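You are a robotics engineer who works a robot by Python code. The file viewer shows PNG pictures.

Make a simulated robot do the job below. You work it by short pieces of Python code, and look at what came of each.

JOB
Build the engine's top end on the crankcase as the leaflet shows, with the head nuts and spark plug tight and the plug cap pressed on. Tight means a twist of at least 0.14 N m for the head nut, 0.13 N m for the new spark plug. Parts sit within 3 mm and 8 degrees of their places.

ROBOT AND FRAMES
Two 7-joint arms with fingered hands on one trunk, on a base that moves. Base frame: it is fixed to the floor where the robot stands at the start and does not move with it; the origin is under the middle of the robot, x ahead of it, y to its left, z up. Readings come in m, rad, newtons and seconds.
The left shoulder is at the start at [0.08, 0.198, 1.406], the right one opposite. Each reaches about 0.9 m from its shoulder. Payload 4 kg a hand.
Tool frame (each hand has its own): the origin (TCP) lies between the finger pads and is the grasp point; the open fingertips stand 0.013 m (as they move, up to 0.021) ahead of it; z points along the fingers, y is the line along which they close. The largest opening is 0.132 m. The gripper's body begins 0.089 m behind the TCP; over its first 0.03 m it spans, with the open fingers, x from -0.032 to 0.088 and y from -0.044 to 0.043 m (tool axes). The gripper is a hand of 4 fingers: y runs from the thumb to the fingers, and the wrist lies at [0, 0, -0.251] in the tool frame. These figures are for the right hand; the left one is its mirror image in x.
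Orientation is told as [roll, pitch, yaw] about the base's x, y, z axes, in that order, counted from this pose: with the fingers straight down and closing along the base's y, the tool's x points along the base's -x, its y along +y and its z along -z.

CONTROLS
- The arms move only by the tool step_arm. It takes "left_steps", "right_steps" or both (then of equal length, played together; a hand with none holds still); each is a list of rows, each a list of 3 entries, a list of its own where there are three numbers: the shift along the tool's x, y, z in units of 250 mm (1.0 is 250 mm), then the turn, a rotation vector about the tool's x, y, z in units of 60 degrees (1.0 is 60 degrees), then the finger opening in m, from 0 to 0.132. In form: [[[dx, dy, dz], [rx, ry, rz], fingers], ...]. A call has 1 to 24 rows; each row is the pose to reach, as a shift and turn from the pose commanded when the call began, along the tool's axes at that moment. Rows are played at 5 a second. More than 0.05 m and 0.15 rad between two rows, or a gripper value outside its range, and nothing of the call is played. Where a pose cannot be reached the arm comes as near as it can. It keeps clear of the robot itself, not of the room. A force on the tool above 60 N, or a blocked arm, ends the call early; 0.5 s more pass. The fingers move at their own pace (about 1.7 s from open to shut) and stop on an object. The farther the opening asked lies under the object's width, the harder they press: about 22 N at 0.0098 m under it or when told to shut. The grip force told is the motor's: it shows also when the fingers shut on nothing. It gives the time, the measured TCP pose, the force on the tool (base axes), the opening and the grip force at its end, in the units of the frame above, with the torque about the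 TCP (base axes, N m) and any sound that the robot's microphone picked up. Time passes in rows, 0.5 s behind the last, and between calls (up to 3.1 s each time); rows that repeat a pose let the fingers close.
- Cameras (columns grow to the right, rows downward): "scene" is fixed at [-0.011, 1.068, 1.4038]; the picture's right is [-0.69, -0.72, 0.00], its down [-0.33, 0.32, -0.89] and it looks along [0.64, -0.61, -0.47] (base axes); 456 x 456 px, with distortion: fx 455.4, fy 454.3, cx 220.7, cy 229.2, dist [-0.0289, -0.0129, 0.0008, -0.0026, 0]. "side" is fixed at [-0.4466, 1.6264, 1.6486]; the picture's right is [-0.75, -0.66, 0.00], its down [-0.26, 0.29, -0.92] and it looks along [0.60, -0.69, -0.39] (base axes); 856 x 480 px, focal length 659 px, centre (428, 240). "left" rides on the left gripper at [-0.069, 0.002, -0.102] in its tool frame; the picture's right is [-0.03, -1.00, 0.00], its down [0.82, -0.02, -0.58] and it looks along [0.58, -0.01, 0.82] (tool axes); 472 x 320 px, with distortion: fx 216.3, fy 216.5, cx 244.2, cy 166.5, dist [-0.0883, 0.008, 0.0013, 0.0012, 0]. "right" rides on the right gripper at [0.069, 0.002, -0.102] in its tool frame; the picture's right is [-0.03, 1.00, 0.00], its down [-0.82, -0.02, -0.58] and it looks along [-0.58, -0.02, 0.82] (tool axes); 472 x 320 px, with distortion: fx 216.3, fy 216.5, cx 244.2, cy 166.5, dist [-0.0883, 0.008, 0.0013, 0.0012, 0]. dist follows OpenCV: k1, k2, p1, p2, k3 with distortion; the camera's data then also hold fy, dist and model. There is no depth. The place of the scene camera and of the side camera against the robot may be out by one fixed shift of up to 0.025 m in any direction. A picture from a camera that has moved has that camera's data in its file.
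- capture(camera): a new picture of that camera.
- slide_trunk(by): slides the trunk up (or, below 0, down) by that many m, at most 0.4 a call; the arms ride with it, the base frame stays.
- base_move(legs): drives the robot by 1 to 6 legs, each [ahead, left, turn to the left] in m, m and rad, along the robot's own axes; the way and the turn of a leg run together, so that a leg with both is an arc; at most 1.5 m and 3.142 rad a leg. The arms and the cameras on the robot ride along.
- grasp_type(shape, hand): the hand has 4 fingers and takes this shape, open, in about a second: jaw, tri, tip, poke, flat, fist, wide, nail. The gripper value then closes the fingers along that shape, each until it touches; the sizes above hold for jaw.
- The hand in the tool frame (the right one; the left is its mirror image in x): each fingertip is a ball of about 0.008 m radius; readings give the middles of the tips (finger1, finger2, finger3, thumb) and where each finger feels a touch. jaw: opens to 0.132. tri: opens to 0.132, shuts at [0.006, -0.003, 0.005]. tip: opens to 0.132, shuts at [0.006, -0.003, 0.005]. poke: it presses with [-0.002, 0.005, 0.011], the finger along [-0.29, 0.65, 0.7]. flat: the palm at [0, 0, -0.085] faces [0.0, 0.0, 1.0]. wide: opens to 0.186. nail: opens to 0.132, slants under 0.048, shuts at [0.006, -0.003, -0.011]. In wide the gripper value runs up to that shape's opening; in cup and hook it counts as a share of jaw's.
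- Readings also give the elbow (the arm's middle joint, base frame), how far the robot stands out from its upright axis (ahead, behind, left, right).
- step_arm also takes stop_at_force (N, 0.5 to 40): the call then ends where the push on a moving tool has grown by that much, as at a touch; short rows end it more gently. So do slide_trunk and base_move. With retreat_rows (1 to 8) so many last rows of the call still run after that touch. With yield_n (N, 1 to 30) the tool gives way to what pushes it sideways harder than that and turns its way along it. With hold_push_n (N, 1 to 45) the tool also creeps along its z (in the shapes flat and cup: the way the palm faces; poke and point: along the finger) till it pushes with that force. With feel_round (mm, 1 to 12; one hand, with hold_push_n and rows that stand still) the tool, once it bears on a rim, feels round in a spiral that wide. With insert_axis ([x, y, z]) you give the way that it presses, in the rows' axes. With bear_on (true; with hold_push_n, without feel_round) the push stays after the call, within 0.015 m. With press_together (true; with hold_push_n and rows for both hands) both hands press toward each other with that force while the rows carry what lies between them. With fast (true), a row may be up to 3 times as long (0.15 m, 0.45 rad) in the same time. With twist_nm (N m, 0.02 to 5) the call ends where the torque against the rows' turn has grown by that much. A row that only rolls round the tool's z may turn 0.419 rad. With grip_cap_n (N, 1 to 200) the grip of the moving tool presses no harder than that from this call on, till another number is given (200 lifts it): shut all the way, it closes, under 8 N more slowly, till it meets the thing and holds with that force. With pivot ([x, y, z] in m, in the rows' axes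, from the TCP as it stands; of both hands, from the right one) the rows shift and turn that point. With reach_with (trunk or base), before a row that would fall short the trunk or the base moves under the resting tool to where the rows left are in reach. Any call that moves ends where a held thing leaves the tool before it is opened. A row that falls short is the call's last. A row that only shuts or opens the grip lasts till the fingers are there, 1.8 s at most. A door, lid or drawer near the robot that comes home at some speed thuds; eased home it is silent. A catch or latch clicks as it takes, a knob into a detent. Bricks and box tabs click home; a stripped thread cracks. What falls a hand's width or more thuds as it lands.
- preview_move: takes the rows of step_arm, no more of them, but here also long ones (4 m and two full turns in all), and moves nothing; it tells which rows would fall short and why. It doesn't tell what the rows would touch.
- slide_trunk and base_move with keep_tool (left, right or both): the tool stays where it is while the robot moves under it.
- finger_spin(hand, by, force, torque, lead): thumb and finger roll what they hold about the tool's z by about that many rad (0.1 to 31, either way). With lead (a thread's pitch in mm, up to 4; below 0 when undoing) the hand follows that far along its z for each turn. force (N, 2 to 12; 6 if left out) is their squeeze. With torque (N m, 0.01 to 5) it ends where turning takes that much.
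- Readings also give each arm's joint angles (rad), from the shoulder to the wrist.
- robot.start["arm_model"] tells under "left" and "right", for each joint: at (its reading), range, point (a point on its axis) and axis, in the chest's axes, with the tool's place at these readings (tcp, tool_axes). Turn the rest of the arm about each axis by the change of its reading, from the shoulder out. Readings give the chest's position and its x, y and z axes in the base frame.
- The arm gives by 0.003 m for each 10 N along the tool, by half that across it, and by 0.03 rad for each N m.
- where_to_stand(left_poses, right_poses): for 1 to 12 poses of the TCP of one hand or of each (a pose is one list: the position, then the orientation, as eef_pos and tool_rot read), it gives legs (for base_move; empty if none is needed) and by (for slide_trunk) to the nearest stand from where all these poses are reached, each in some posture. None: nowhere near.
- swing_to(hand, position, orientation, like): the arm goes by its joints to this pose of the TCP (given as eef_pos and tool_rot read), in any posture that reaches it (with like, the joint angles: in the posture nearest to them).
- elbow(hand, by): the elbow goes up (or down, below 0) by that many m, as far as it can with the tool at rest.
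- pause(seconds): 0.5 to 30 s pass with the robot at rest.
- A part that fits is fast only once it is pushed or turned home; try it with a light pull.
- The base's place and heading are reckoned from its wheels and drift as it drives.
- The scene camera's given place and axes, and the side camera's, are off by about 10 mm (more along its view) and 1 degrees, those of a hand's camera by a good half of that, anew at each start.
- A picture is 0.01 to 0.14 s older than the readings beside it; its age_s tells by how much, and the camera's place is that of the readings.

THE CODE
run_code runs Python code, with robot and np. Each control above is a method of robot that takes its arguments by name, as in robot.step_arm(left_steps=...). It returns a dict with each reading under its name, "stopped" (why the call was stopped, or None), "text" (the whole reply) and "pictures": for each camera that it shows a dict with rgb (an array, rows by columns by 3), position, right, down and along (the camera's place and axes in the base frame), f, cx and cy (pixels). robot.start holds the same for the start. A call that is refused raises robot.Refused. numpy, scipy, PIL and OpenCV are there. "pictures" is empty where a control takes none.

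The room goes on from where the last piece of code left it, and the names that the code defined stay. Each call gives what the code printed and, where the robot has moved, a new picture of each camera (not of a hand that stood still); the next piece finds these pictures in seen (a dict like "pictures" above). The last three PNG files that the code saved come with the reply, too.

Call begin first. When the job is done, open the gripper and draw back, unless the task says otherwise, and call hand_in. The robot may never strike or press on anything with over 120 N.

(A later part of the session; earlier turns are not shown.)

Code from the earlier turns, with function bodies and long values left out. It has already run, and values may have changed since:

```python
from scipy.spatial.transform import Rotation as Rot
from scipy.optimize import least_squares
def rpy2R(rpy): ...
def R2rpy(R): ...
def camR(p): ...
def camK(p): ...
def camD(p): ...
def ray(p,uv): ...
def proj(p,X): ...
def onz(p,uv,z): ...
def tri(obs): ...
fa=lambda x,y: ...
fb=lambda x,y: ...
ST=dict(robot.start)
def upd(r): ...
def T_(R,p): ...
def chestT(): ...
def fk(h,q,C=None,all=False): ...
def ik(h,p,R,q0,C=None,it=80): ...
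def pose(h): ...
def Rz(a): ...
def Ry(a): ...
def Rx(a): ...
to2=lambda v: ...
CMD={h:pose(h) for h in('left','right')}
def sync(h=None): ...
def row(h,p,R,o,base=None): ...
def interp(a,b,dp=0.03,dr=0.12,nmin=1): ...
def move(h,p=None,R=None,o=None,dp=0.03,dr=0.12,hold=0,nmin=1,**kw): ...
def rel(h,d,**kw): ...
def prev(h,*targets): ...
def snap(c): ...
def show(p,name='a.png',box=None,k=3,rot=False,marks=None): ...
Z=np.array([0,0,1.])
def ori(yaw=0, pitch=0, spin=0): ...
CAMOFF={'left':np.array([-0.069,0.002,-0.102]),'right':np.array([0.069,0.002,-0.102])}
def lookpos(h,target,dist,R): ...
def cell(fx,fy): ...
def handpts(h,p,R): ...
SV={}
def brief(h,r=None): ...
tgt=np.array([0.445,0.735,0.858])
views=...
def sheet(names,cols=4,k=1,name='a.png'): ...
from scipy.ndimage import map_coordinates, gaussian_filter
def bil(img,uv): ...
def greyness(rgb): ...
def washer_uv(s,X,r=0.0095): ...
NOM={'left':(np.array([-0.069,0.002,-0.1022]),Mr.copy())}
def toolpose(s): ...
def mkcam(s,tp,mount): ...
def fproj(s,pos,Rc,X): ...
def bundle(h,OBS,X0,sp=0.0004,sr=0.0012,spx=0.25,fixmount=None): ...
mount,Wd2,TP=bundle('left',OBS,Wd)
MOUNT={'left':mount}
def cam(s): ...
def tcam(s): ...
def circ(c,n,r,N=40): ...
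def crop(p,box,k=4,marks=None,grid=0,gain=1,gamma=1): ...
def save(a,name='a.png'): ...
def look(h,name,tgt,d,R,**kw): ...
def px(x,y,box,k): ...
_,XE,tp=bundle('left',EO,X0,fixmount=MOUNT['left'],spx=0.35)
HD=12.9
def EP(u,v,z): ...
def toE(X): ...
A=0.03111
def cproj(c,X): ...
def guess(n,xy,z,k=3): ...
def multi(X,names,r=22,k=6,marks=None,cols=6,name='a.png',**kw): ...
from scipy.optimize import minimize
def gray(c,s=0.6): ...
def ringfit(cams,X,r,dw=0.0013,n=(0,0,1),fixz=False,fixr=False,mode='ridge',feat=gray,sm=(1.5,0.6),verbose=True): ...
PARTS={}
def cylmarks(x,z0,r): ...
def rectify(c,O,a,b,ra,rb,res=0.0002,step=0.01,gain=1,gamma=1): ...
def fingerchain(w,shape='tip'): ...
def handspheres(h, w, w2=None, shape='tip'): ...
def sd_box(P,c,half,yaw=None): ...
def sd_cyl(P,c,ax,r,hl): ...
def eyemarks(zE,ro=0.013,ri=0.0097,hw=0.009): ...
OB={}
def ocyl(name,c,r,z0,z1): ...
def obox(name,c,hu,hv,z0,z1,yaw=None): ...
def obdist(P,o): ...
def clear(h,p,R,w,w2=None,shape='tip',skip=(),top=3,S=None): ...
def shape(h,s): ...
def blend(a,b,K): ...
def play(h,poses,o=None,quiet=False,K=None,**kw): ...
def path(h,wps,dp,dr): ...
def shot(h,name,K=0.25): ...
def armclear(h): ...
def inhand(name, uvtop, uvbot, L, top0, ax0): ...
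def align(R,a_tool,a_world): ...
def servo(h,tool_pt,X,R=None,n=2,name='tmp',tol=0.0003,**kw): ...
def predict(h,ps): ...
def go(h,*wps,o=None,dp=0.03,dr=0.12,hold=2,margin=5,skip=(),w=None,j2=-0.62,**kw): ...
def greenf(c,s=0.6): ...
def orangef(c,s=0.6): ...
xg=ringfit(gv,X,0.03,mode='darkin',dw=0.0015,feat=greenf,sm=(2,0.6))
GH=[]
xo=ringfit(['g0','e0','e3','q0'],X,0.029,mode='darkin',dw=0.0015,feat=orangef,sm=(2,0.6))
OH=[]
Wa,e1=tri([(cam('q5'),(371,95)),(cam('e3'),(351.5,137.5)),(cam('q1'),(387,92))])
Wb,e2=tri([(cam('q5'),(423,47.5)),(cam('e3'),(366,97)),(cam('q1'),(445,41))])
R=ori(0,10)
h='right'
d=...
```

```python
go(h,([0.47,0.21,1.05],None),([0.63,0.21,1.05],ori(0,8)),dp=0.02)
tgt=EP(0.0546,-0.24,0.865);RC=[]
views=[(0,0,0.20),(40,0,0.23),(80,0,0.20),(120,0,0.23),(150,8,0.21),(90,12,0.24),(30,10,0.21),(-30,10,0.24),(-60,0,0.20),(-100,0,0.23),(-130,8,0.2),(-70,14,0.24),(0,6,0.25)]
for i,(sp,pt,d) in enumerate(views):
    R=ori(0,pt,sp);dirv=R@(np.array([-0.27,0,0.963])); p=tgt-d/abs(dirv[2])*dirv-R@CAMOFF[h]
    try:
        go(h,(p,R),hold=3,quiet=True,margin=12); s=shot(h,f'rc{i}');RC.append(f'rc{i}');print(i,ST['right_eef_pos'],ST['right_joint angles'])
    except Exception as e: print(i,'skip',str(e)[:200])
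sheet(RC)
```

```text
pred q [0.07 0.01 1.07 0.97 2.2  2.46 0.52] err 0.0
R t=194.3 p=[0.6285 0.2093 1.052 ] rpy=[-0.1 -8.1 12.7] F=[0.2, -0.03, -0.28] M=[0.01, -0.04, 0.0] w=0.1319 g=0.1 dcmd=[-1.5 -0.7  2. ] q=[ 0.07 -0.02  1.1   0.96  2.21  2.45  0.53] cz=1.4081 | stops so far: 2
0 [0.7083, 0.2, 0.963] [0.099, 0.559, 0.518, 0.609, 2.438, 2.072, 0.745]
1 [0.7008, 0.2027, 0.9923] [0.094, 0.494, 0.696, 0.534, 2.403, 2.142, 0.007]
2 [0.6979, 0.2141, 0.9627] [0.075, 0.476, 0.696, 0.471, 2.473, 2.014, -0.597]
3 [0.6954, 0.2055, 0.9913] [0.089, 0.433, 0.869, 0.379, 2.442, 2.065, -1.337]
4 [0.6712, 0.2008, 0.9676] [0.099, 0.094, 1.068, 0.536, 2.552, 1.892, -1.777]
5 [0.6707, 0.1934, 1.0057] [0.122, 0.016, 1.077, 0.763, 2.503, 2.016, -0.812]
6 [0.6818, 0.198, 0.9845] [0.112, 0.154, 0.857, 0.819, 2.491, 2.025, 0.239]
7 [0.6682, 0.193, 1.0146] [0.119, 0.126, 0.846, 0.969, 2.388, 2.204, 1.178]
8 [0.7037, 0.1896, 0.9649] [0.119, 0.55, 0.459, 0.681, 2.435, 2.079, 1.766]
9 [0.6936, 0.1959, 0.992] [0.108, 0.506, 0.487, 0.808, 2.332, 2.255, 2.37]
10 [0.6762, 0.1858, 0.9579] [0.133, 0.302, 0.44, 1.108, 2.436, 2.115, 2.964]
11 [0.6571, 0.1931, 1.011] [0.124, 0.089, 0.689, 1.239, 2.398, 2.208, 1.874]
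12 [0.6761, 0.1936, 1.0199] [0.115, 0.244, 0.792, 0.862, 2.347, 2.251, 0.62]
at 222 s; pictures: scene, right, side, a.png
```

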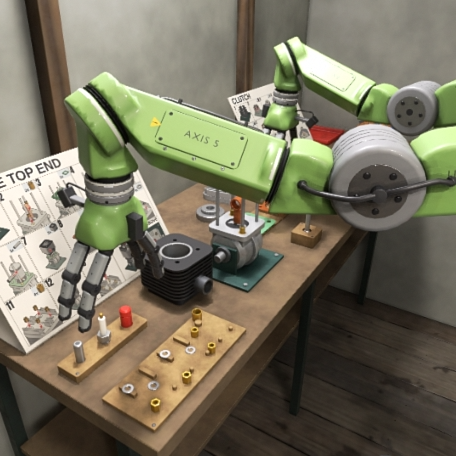

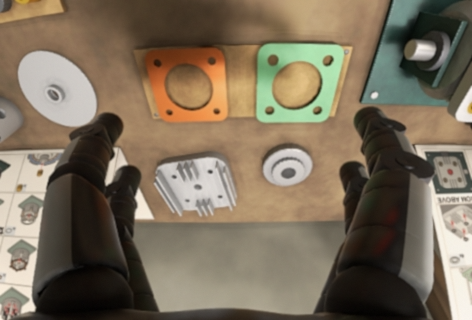

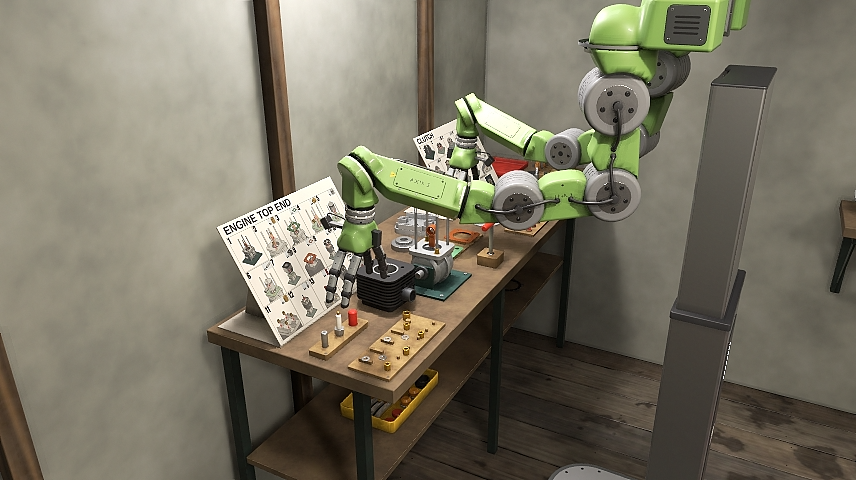

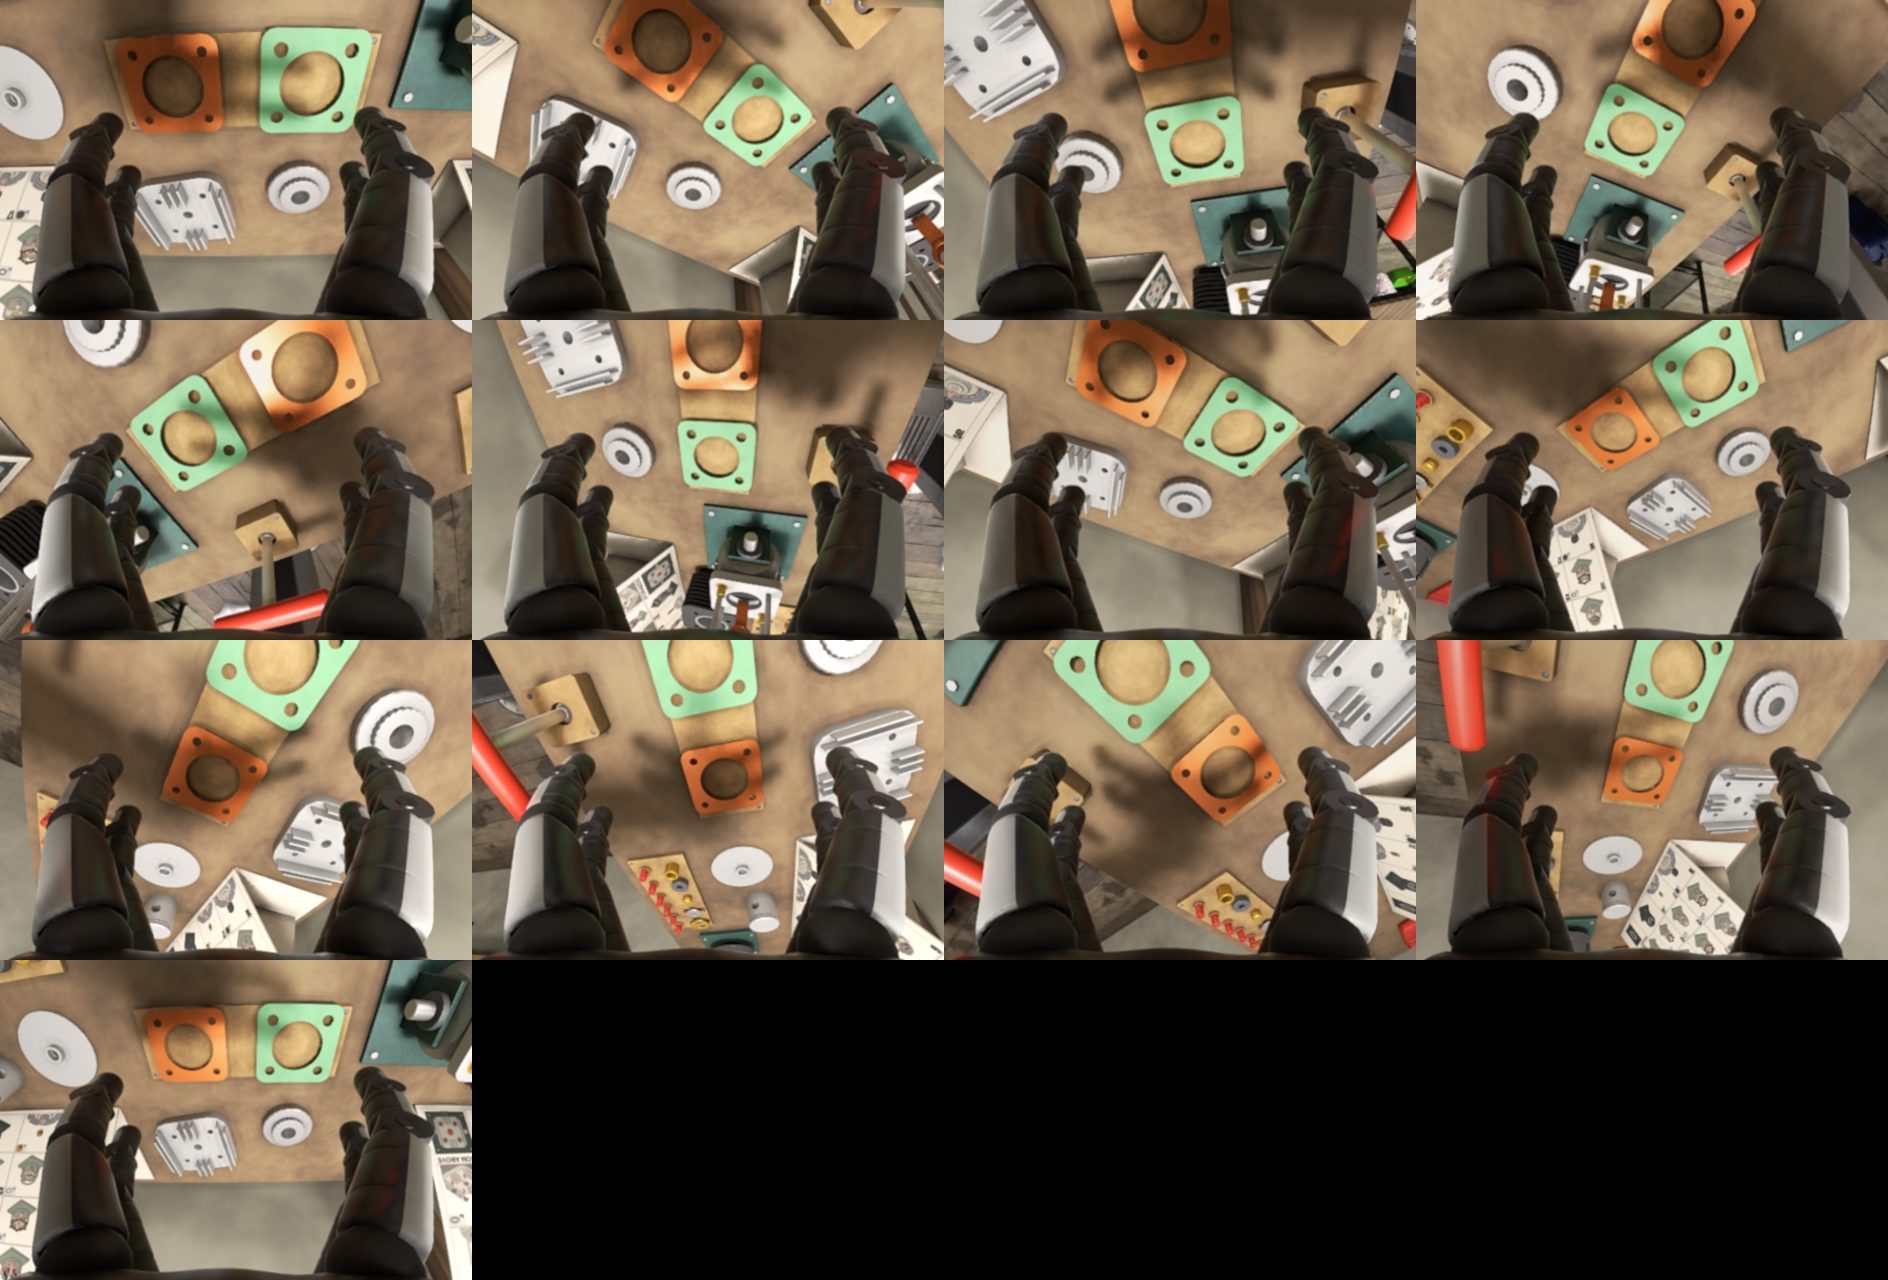

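```python
def greenf(c,s=0.6): a=c['rgb'].astype(float);return gaussian_filter((a[...,1]-a[...,0])/(a[...,1]+a[...,0]+20)*200,s)
def orangef(c,s=0.6): a=c['rgb'].astype(float);return gaussian_filter((a[...,0]-a[...,1])/(a[...,1]+a[...,0]+20)*200,s)
Ms=[SV[n]['tool'][1].T@camR(SV[n]) for n in RC];Mrr=Rot.from_matrix(Ms).mean().as_matrix()
Mtr=np.mean([SV[n]['tool'][1].T@(SV[n]['position']-SV[n]['tool'][0]) for n in RC],0);print(Mrr,Mtr)
NOM['right']=(np.array([0.069,0.002,-0.1022]),Mrr);MOUNT['right']=NOM['right']
def find2d(c,X,r,feat,dw=0.0015,rad=10,n=(0,0,1),sign=1):
    uv=cproj(c,X)[0];A_=cproj(c,circ(X,n,r-dw,36));B_=cproj(c,circ(X,n,r+dw,36))
    if B_[:,0].min()<4 or B_[:,0].max()>467 or B_[:,1].min()<4 or B_[:,1].max()>315:return None
    g=feat(c,0.8);f=lambda d:-sign*(bil(g,B_+d).mean()-bil(g,A_+d).mean())
    d=min(((f(np.array([i,j])),i,j) for i in range(-rad,rad+1) for j in range(-rad,rad+1)))[1:]
    res=minimize(f,np.array(d,float),method='Nelder-Mead',options=dict(initial_simplex=np.array(d)+np.array([[0,0],[.5,0],[0,.5]]),xatol=.02));return uv+res.x,-res.fun,res.x
FE={'G':(xg[:3],0.03,greenf),'O':(xo[:3],0.029,orangef)}
for i in range(4):FE[f'G{i}']=(GH[i][:3],0.0062,greenf);FE[f'O{i}']=(OH[i][:3],0.0045,orangef)
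for it in range(2):
    RO=[]
    for n in RC:
        c=cam(n)
        for k,(X,r,ft) in FE.items():
            o=find2d(c,X,r,ft,rad=10 if it==0 else 2)
            if o and o[1]>(12 if k[0]=='G' else 6):RO.append((n,k,o[0],o[1],o[2]))
    print(len(RO));m,XR,tp=bundle('right',RO,{k:v[0] for k,v in FE.items()},spx=0.3);MOUNT['right']=m;TP.update(tp)
print(np.array([XR[k]-FE[k][0] for k in FE]).mean(0)*1000)
c=tcam('rc12');mk=[]
for x_ in(-.018,.018):
    for y in(-.074,.074):
        t=np.array([x_,y,0.005]);mk+=list(proj(c,circ(t,t-c['position'],0.008)))
save(np.hstack([crop(c,(70,95,160,205),8,mk,gamma=.6),crop(c,(325,95,415,205),8,mk,gamma=.6)]))
```

```text
[[-0.0253 -0.8162 -0.5772]
 [ 0.9997 -0.0204 -0.015 ]
 [ 0.0005 -0.5774  0.8165]] [ 0.069   0.002  -0.1007]
94
px rms 2.013328643203431 pose adj rms [0.3972 0.3265 0.4354 0.3938 0.3434 1.2477] 
mount [-2.0537  2.2062  1.4138 -8.528   9.1253 -2.1961] +- [0.8047 0.7647 2.3562 2.8921 5.3162 7.5803]
G [0.6823 0.263  0.8592] [0.6129 0.6003 1.5627]
O [0.7119 0.1365 0.8556] [0.6662 0.6026 1.6135]
G0 [0.7054 0.3    0.8588] [0.933  0.9137 1.6098]
O0 [0.733  0.1728 0.8578] [0.5235 0.4868 1.684 ]
G1 [0.7191 0.24   0.8594] [0.4662 0.4341 1.5189]
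O1 [0.7475 0.1137 0.858 ] [0.9773 0.9259 1.6689]
G2 [0.6591 0.2264 0.86  ] [0.4357 0.426  1.4889]
O2 [0.6871 0.1011 0.8575] [0.9367 0.866  1.6095]
G3 [0.6454 0.2861 0.8598] [0.8967 0.8845 1.5532]
O3 [0.6743 0.1607 0.8605] [0.4629 0.4287 1.5438]
89
px rms 1.1042489559514455 pose adj rms [0.4309 0.3042 0.3642 0.3432 0.4044 1.1062] 
mount [ -1.8083   3.0963   1.5217 -12.4656   8.4513  -9.5258] +- [0.8587 0.7834 2.4179 3.0625 5.6419 8.2102]
G [0.6819 0.2621 0.8613] [0.6462 0.608  1.5958]
O [0.7126 0.1363 0.8565] [0.7053 0.665  1.7263]
G0 [0.7045 0.2989 0.8613] [0.9903 0.9217 1.6407]
O0 [0.7329 0.1743 0.8622] [0.5332 0.4878 1.6847]
G1 [0.7185 0.2396 0.8618] [0.4862 0.4469 1.5599]
O1 [0.7476 0.1148 0.86  ] [1.0151 0.965  1.7036]
G2 [0.6592 0.2259 0.8621] [0.4506 0.4476 1.5336]
O2 [0.6876 0.1017 0.86  ] [1.0216 0.935  1.8826]
G3 [0.6451 0.285  0.8616] [0.9516 0.9452 1.6206]
O3 [0.6748 0.1605 0.8613] [0.4996 0.4489 1.6066]
[ 0.1124  0.1151 -4.5902]
at 222 s; pictures: a.png
```

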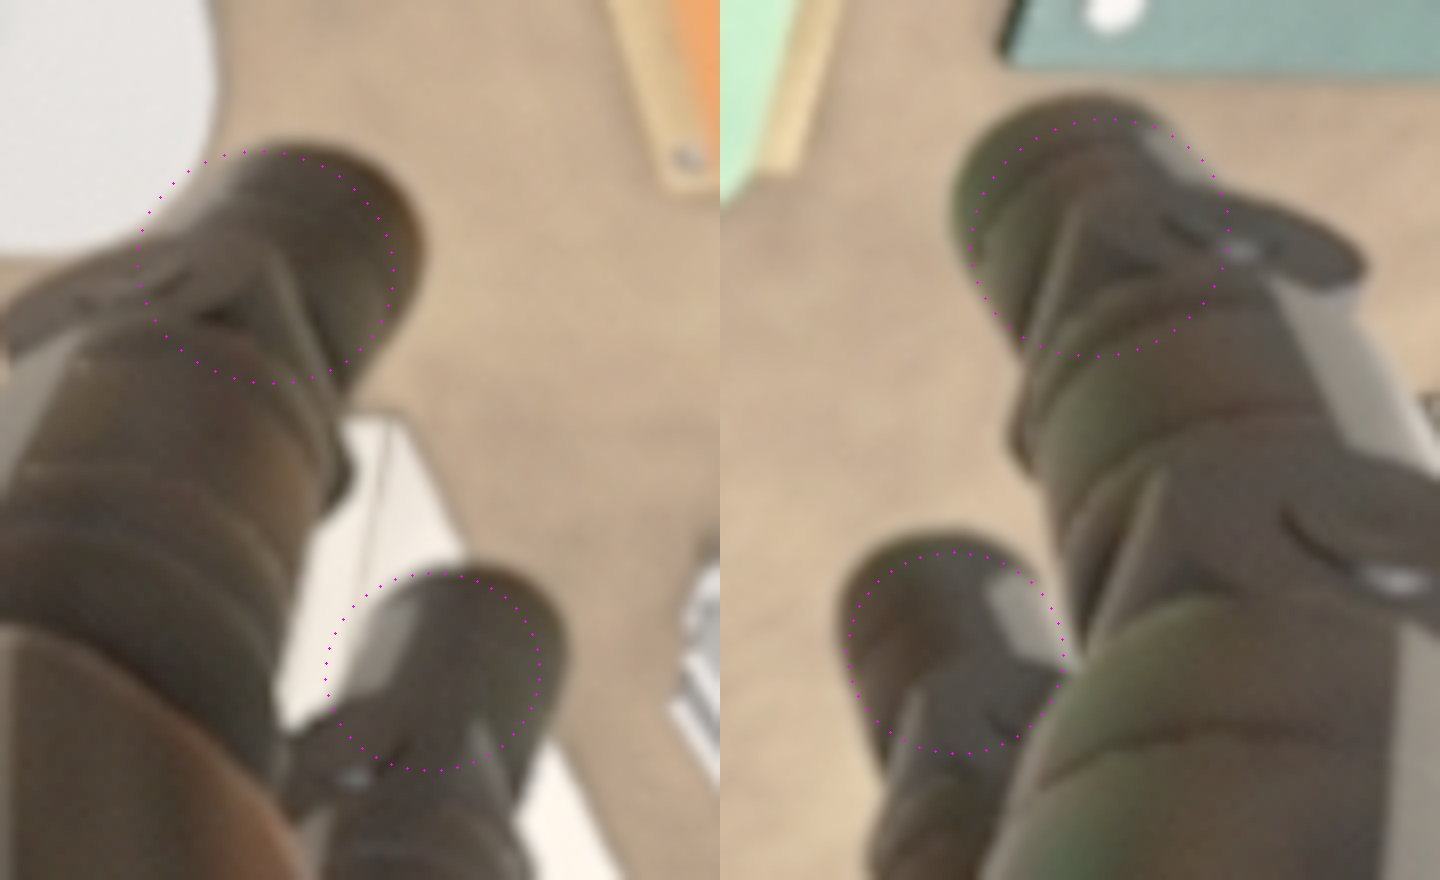

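```python
h='right';FT=[]
for o in(0.09,0.05,0.025):
    play(h,[CMD[h]]*4,o,quiet=True);shot(h,f'rt{o}',K=0);FT.append((f'rt{o}',o))
def tipobs(n,o):
    c=tcam(n);g=gray(c,0.5);out=[]
    for x_ in(-.018,.018):
        for s in(-1,1):
            t=np.array([x_,s*(o/2+.008),0.0052]);uv=cproj(c,t)[0];P=circ(t,t-c['position'],1,72)-t
            dirs=cproj(c,t+P*0.008)-uv;inw=cproj(c,t-[0,s*.008,0])[0]-uv;inw/=np.linalg.norm(inw)
            m=(dirs@inw/np.linalg.norm(dirs,axis=1))>0.25
            A_=cproj(c,t+P[m]*0.0074);B_=cproj(c,t+P[m]*0.0086)
            f=lambda d:-(np.log(bil(g,B_+d)+15)-np.log(bil(g,A_+d)+15)).mean()
            d=min(((f(np.array([i,j])),i,j) for i in range(-6,7) for j in range(-6,7)))[1:]
            res=minimize(f,np.array(d,float),method='Nelder-Mead',options=dict(initial_simplex=np.array(d)+np.array([[0,0],[.5,0],[0,.5]]),xatol=.02))
            out.append((t,uv+res.x,-res.fun,res.x))
    return out
TO=[t for n,o in FT for t in tipobs(n,o)]
print(np.array([np.r_[t[0]*1000,t[2],t[3]] for t in TO]).round(2))
print('left check',np.array([np.r_[t[0]*1000,t[2],t[3]] for n,o in(('sh_tip_0.04',.04),('sh_tip_0.025',.025)) for t in tipobs(n,o)]).round(2))
def lg(c,s=0.6): return gaussian_filter(np.log(c['rgb'][...,1].astype(float)+20)*100,s)
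def gn(c,s=0.6): return gaussian_filter(greyness(c['rgb'])*100,s)
FE={k:(FE[k][0],0.0062 if len(k)>1 else 0.03,lg,1,0.0012) for k in('G','G0','G1','G2','G3')}
FE['s1']=(XE['sFR'],0.005,gray,-1,0.0012);FE['s2']=(np.r_[XE['sRR'][:2],0.8605],0.005,gray,-1,0.0012)
FE['b1']=(onz(cam('g0'),px(836,974,(0,0),4),0.857),0.0028,gn,-1,0.0012);FE['b2']=(onz(cam('g0'),px(1239,463,(0,0),4),0.857),0.0028,gn,-1,0.0012)
RO=[]
for n in RC:
    c=cam(n)
    for k,(X,r,ft,sg,dw) in FE.items():
        o=find2d(c,X,r,ft,dw,rad=4,sign=sg)
        if o and o[1]>(8 if k[0]=='b' else 14):RO.append((n,k,o[0],o[1],o[2]))
print([(o[0],o[1],round(o[3]),o[4].round(1).tolist()) for o in RO])
```

```text
[[-18.   -53.     5.2    0.78   1.96  -1.55]
 [-18.    53.     5.2    0.77   0.51  -2.72]
 [ 18.   -53.     5.2    0.76   1.25  -1.32]
 [ 18.    53.     5.2    0.74  -0.12  -3.19]
 [-18.   -33.     5.2    0.95   0.97  -2.53]
 [-18.    33.     5.2    0.81   1.2   -2.71]
 [ 18.   -33.     5.2    0.84   0.98  -1.85]
 [ 18.    33.     5.2    0.8    0.45  -3.39]
 [-18.   -20.5    5.2    0.71   1.01  -2.17]
 [-18.    20.5    5.2    0.69   1.25  -2.35]
 [ 18.   -20.5    5.2    0.93   0.27  -2.14]
 [ 18.    20.5    5.2    0.96   0.92  -3.32]]
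left check [[-18.   -28.     5.2    0.86   0.79  -0.94]
 [-18.    28.     5.2    0.44  -1.46  -0.66]
 [ 18.   -28.     5.2    0.72   0.21   1.18]
 [ 18.    28.     5.2    0.75  -0.92   1.23]
 [-18.   -20.5    5.2    0.94  -0.48  -0.2 ]
 [-18.    20.5    5.2    0.53  -1.14  -0.91]
 [ 18.   -20.5    5.2    0.94   0.69   1.51]
 [ 18.    20.5    5.2    0.63  -1.1    0.79]]
[('rc0', 'G', 52, [-1.9, -1.0]), ('rc0', 'G0', 54, [-1.6, -1.7]), ('rc0', 'G1', 44, [0.2, -1.6]), ('rc0', 'G2', 47, [-0.4, 0.8]), ('rc0', 'G3', 64, [-3.0, -0.0]), ('rc0', 's2', 68, [-3.0, -1.8]), ('rc0', 'b1', 12, [-4.9, 1.0]), ('rc0', 'b2', 16, [4.8, -0.8]), ('rc1', 'G', 37, [-0.9, -1.5]), ('rc1', 'G0', 43, [-0.5, -1.6]), ('rc1', 'G1', 43, [0.1, -1.0]), ('rc1', 'G2', 43, [-1.0, -0.4]), ('rc1', 'G3', 46, [-1.4, -1.3]), ('rc1', 's1', 58, [-1.8, -0.9]), ('rc1', 's2', 47, [-0.5, -1.8]), ('rc1', 'b2', 18, [3.2, 1.9]), ('rc2', 'G', 42, [-0.4, -1.9]), ('rc2', 'G0', 49, [0.2, -1.7]), ('rc2', 'G1', 51, [0.4, -0.9]), ('rc2', 'G2', 48, [-1.0, -1.0]), ('rc2', 'G3', 51, [-0.6, -1.8]), ('rc2', 's2', 41, [0.5, -1.7]), ('rc3', 'G', 37, [0.8, -1.3]), ('rc3', 'G0', 46, [1.2, -1.0]), ('rc3', 'G1', 42, [0.9, -0.0]), ('rc3', 'G2', 40, [-0.3, -0.8]), ('rc3', 'G3', 38, [0.3, -1.3]), ('rc3', 's1', 34, [0.1, -0.5]), ('rc3', 's2', 42, [1.6, -1.0]), ('rc4', 'G', 47, [1.6, -1.1]), ('rc4', 'G0', 57, [2.1, -0.5]), ('rc4', 'G1', 51, [0.9, 0.3]), ('rc4', 'G2', 59, [0.1, -1.1]), ('rc4', 'G3', 48, [1.4, -1.4]), ('rc4', 's1', 40, [0.7, -0.8]), ('rc4', 's2', 62, [2.4, -0.2]), ('rc5', 'G', 34, [0.6, -1.3]), ('rc5', 'G0', 40, [0.9, -1.1]), ('rc5', 'G1', 42, [1.1, -0.3]), ('rc5', 'G2', 39, [-0.0, -0.4]), ('rc5', 'G3', 41, [0.0, -1.3]), ('rc5', 's1', 40, [-0.6, -0.8]), ('rc5', 's2', 37, [0.9, -1.4]), ('rc6', 'G', 41, [-0.8, -1.6]), ('rc6', 'G0',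 46, [-0.3, -1.5]), ('rc6', 'G1', 47, [0.4, -1.1]), ('rc6', 'G2', 47, [-0.4, -0.2]), ('rc6', 'G3', 55, [-1.6, -1.2]), ('rc6', 's1', 65, [-3.0, -0.1]), ('rc6', 's2', 48, [-1.1, -1.5]), ('rc6', 'b1', 8, [-4.0, -1.6]), ('rc6', 'b2', 15, [4.5, 1.5]), ('rc7', 'G', 40, [-1.6, -0.2]), ('rc7', 'G0', 46, [-1.9, -0.5]), ('rc7', 'G1', 39, [-0.2, -1.0]), ('rc7', 'G2', 44, [0.0, 0.2]), ('rc7', 's2', 65, [-3.4, 0.4]), ('rc8', 'G1', 45, [-0.9, -0.9]), ('rc8', 'G2', 38, [0.6, 0.3]), ('rc9', 'G1', 37, [-0.9, -0.3]), ('rc9', 'G2', 34, [0.7, -0.2]), ('rc10', 'G1', 47, [-0.7, 0.7]), ('rc10', 'G2', 38, [0.7, -0.6]), ('rc10', 'G3', 65, [2.8, 1.6]), ('rc10', 'b2', 12, [-2.0, -3.0]), ('rc11', 'G1', 38, [-0.8, -0.4]), ('rc11', 'G2', 36, [0.5, 0.2]), ('rc12', 'G', 38, [-1.3, -0.8]), ('rc12', 'G0', 41, [-1.3, -1.1]), ('rc12', 'G1', 39, [-0.1, -1.0]), ('rc12', 'G2', 40, [-0.5, 0.5]), ('rc12', 'G3', 49, [-2.0, -0.2]), ('rc12', 's2', 57, [-2.5, -1.2]), ('rc12', 'b1', 9, [-2.9, 0.3]), ('rc12', 'b2', 9, [2.8, -0.6])]
at 228 s; pictures: scene, right, side
```

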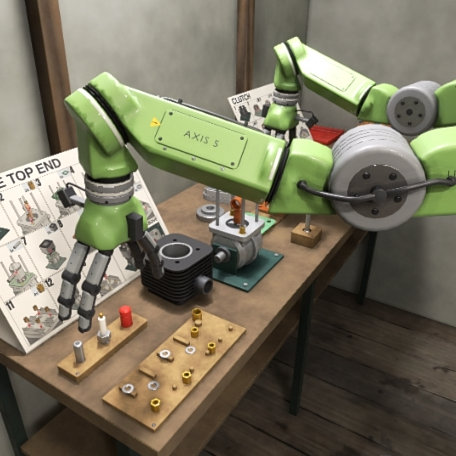

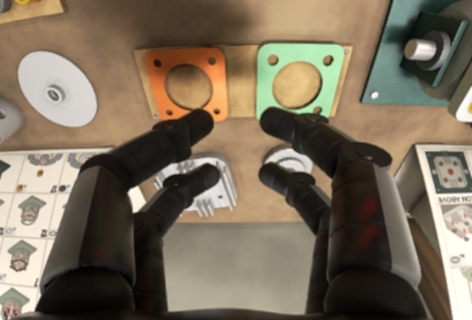

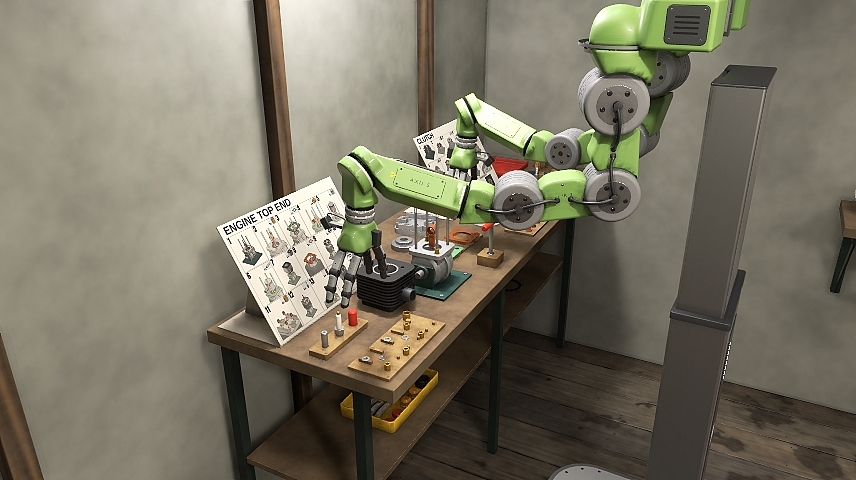

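```python
NOM['right']=(Mtr.copy(),Mrr)
def bundle(h,OBS,X0,sp=0.0004,sr=0.0012,spx=0.25,fixmount=None,tips=None,stip=0.8,quiet=False):
    ns=sorted({o[0] for o in OBS});ks=list(X0);tps={n:toolpose(SV[n]) for n in ns}
    by={n:([ks.index(o[1]) for o in OBS if o[0]==n],np.array([o[2] for o in OBS if o[0]==n])) for n in ns}
    base=fixmount or NOM[h]
    def un(x):
        mount=(base[0]+x[:3],base[1]@Rot.from_rotvec(x[3:6]).as_matrix());X=x[6:6+3*len(ks)].reshape(-1,3);D=x[6+3*len(ks):].reshape(-1,6);return mount,X,D
    def f(x):
        mount,X,D=un(x);r=[]
        for n,d in zip(ns,D):
            p,R=tps[n];p=p+d[:3];R=Rot.from_rotvec(d[3:]).as_matrix()@R
            r.append(((fproj(SV[n],p+R@mount[0],R@mount[1],X[by[n][0]])-by[n][1])/spx).ravel())
        if tips:r.append(((fproj(SV[ns[0]],mount[0],mount[1],np.array([t[0] for t in tips]))-np.array([t[1] for t in tips]))/stip).ravel())
        k=1e-3 if fixmount else 1
        return np.r_[np.concatenate(r),(D/np.r_[[sp]*3,[sr]*3]).ravel(),x[:3]/0.005/k,x[3:6]/0.01/k]
    x0=np.r_[np.zeros(6),np.ravel([X0[k] for k in ks]),np.zeros(6*len(ns))]
    s=least_squares(f,x0,x_scale=1e-3,loss='soft_l1',f_scale=2)
    mount,X,D=un(s.x);cov=np.linalg.inv(s.jac.T@s.jac);sd=np.sqrt(np.diag(cov))
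    print('px rms',np.sqrt(np.mean(s.fun[:2*len(OBS)]**2))*spx,'pose adj rms',D.std(0)*1000,'\nmount',s.x[:6]*1000,'+-',sd[:6]*1000)
    if tips:print('tip res',(s.fun[2*len(OBS):2*len(OBS)+2*len(tips)]*stip).round(1))
    for i,k in enumerate(ks):print(k,X[i],((X[i]-X0[k])*1000).round(1),(sd[6+3*i:9+3*i]*1000).round(1))
    return mount,dict(zip(ks,X)),{n:(tps[n][0]+d[:3],Rot.from_rotvec(d[3:]).as_matrix()@tps[n][1]) for n,d in zip(ns,D)}
RO2=[o for o in RO if o[1][0]!='b' or (o[1]=='b2' and o[0]!='rc10')]
X0={k:v[0] for k,v in FE.items() if k!='b1'}
m,XR,tp=bundle('right',RO2,X0,spx=0.3)
m,XR,tp=bundle('right',RO2,X0,spx=0.3,tips=TO);MOUNT['right']=m;TP.update(tp)
```

```text
px rms 0.09025021981489013 pose adj rms [0.3228 0.3053 0.1443 0.3817 0.308  0.2281] 
mount [-2.2569  2.8137 -1.1049 -8.3559  6.9762 -3.1374] +- [0.7697 0.6166 2.491  2.1216 4.627  6.8373]
G [0.6822 0.2629 0.8631] [ 0.4 -0.7 -2.2] [0.6 0.7 1.5]
G0 [0.7053 0.2997 0.8635] [ 0.2 -0.7 -1.7] [0.8 1.  1.6]
G1 [0.7189 0.24   0.8635] [-0.1  0.1 -1.8] [0.5 0.4 1.5]
G2 [0.6591 0.2264 0.8637] [ 0.5  0.3 -1.6] [0.4 0.4 1.5]
G3 [0.6455 0.2861 0.8638] [ 0.8 -0.6 -1.5] [0.8 1.  1.6]
s1 [0.5427 0.336  0.8601] [ 1.7 -0.3  0.4] [1.8 2.1 1.9]
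s2 [0.6702 0.3648 0.8602] [ 0.3 -2.1 -0.3] [1.3 1.6 1.6]
b2 [0.7599 0.0946 0.8542] [-0.5  2.1 -2.8] [1.4 1.3 2.3]
px rms 0.09657180162384077 pose adj rms [0.3471 0.3279 0.1368 0.3822 0.3218 0.211 ] 
mount [-3.0784  2.9016 -1.849  -6.6194  5.543  -1.1293] +- [0.3263 0.3561 0.37   1.7959 2.3939 2.6859]
tip res [-0.5  0.1  0.1 -0.2  0.2 -0.2 -0.  -0.1  0.3  0.8 -0.5  0.1  0.2 -0.  -0.3  0.4  0.2  0.2 -0.4 -0.1  0.7  0.1 -0.6  0.6]
G [0.6823 0.2625 0.865 ] [ 0.5 -1.  -0.3] [0.3 0.4 1. ]
G0 [0.7054 0.2991 0.8653] [ 0.3 -1.3  0. ] [0.4 0.6 1.1]
G1 [0.7188 0.2397 0.8653] [-0.3 -0.3  0.1] [0.3 0.3 1. ]
G2 [0.6592 0.2263 0.8656] [0.7 0.2 0.3] [0.2 0.2 0.9]
G3 [0.6459 0.2857 0.8656] [ 1.2 -1.   0.4] [0.4 0.5 1. ]
s1 [0.5436 0.3359 0.8616] [ 2.6 -0.5  1.9] [1.  1.2 1.5]
s2 [0.6706 0.3641 0.8618] [ 0.7 -2.9  1.3] [0.6 0.9 1.2]
b2 [0.7594 0.0948 0.8556] [-1.   2.4 -1.4] [1.1 0.8 2. ]
at 228 s; pictures: none, as the robot has not moved
```

```python
h='right';R=ori(0,0,90);G0=np.array([0.6821,0.2630,0.8653])
upd(robot.slide_trunk(by=-0.01));sync()
go(h,(G0+0.10*Z,ori(0,0,45)),(G0+0.04*Z,R),o=0.11,hold=3);shot(h,'p0')
def gasketfit(names,X,yaw,rh=0.0062,rc=0.03,feat=lg,tool=False,n=None,holes=(0,1,2,3),verbose=True,dw=0.0012,sign=1,Rp=None,center=True):
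    cams=[tcam(k) if tool else cam(k) for k in names];Rp=np.eye(3) if Rp is None else Rp
    hs=np.array([[A,A,0],[A,-A,0],[-A,-A,0],[-A,A,0]])[list(holes)];un=circ([0,0,0],Z,1,28);x=np.array([0,0,0.])
    for s in(1.5,0.6):
        gs=[feat(c,s) for c in cams]
        def sc(y,each=False):
            Rr=Rp@Rz(yaw+y[2]);C_=X+Rp@[y[0]/1000,y[1]/1000,0];out=[]
            for c,g in zip(cams,gs):
                for q,r in [(q,rh) for q in hs]+([(np.zeros(3),rc)] if center else []):
                    out.append(sign*np.mean(bil(g,cproj(c,C_+(q+un*(r+dw))@Rr.T))-bil(g,cproj(c,C_+(q+un*(r-dw))@Rr.T))))
            return np.array(out) if each else -np.sum(out)
        x=minimize(sc,x,method='Nelder-Mead',options=dict(initial_simplex=x+np.r_[np.zeros((1,3)),np.eye(3)*0.7],xatol=0.02,fatol=0.02)).x
    if verbose:print('shift mm, deg',x.round(2),sc(x,True).round(0))
    return X+Rp@[x[0]/1000,x[1]/1000,0],yaw+x[2]
def gmarks(X,yaw,rh=0.0062,rc=0.03,Rp=np.eye(3)):
    Rr=Rp@Rz(yaw);return np.concatenate([X+(circ(q,Z,rh,20))@Rr.T for q in([A,A,0],[A,-A,0],[-A,-A,0],[-A,A,0])]+[X+circ([0,0,0],Z,rc,60)@Rr.T])
G1,gy=gasketfit(['p0'],G0,HD)
save(crop(cam('p0'),(110,40,380,240),5,cproj(cam('p0'),gmarks(G1,gy))))
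```

```text
pred q [-0.02  0.51  0.51  0.48  2.57  1.82 -0.58] err 0.0002
R t=232.3 p=[0.6831 0.2632 0.905 ] rpy=[  0.1  -0.2 102.7] F=[0.47, -0.18, -0.6] M=[-0.01, 0.01, -0.01] w=0.1093 g=0.1 dcmd=[ 1.   0.2 -0.3] q=[-0.02  0.52  0.49  0.5   2.57  1.83 -0.58] cz=1.4168 | stops so far: 2
shift mm, deg [-0.25 -0.27 -0.26] [54. 57. 55. 50. 60.]
at 232 s; pictures: scene, right, left, side, a.png
```

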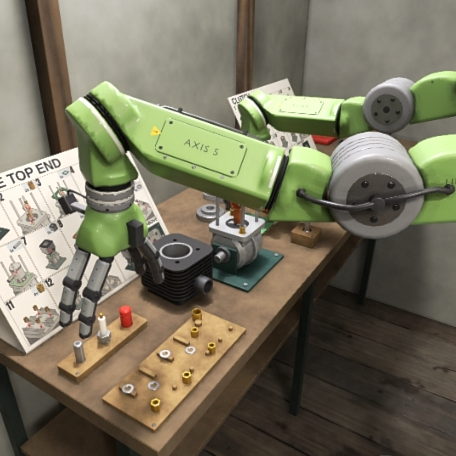

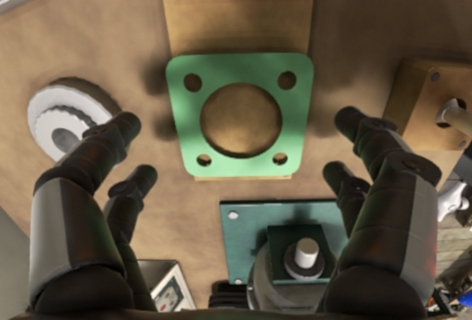

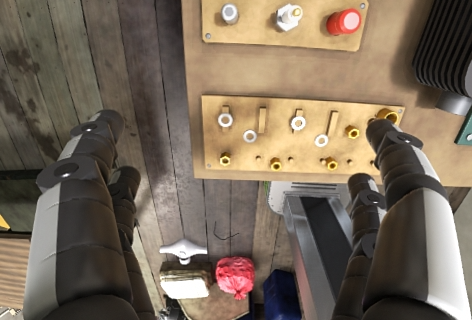

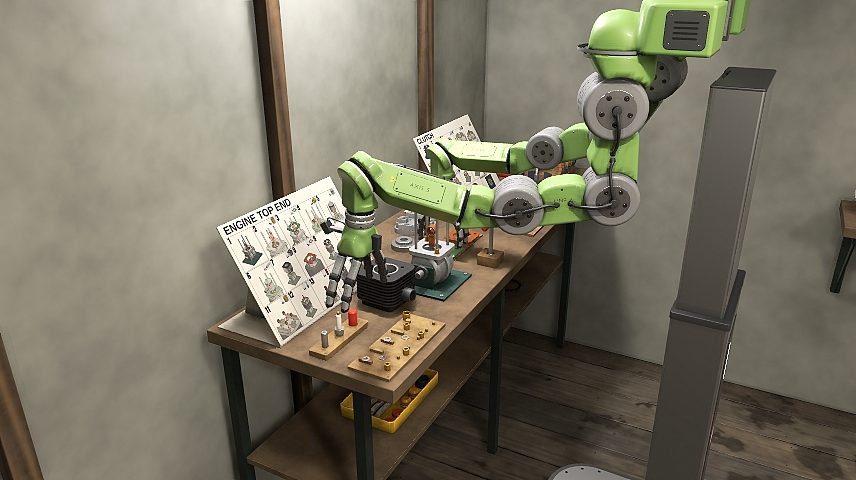

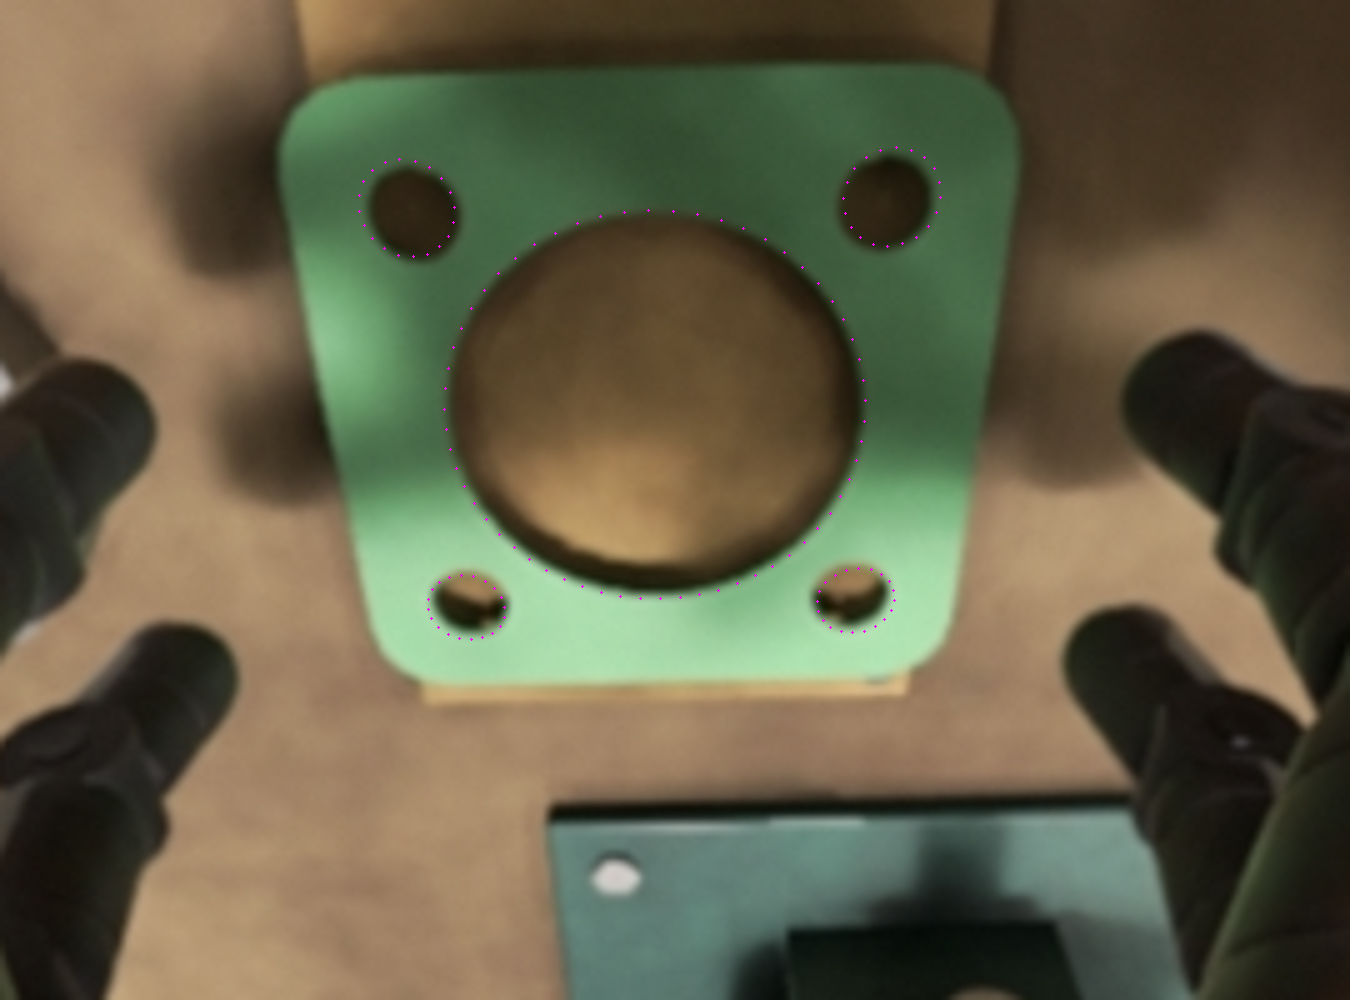

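```python
def pnp(c,pts,uv,X,yaw,free6=False,Rp=np.eye(3)):
    def un(y):
        Rr=Rp@(Rot.from_rotvec([y[4],y[5],0]).as_matrix() if free6 else np.eye(3))@Rz(yaw+y[3]);return X+y[:3]/1000,Rr
    s=least_squares(lambda y:(cproj(c,un(y)[0]+pts@un(y)[1].T)-uv).ravel(),np.zeros(6 if free6 else 4));print('pnp',s.x.round(3),'res',np.abs(s.fun).max().round(2));return un(s.x)
HS=np.array([[A,A,0],[A,-A,0],[-A,-A,0],[-A,A,0]])
def holes2d(c,X,Rr,rh,feat=lg,sign=1,rad=5,dw=0.001,idx=range(4)):
    return np.array([find2d(c,X+Rr@HS[i],rh,feat,dw,rad,n=Rr[:,2],sign=sign)[0] for i in idx])
for n in('p0','rc0','rc4','g0','e0'):
    c=cam(n);X,Rr=pnp(c,HS,holes2d(c,G1,Rz(gy),0.006),G1,gy);print(n,X)
save(crop(SV['rc3'],(160,75,280,185),10))
```

```text
pnp [-0.308  1.778 -4.479 -0.005] res 0.21
p0 [0.6815 0.2645 0.8608]
pnp [ 1.314  1.536 -4.109 -0.008] res 0.11
rc0 [0.6832 0.2643 0.8612]
pnp [-0.377  1.839 -4.257 -0.056] res 0.06
rc4 [0.6815 0.2646 0.861 ]
pnp [-0.656  0.672  0.002  0.238] res 0.11
g0 [0.6812 0.2634 0.8653]
pnp [ 0.96   0.24  -1.192  0.258] res 0.11
e0 [0.6828 0.263  0.8641]
at 232 s; pictures: a.png
```

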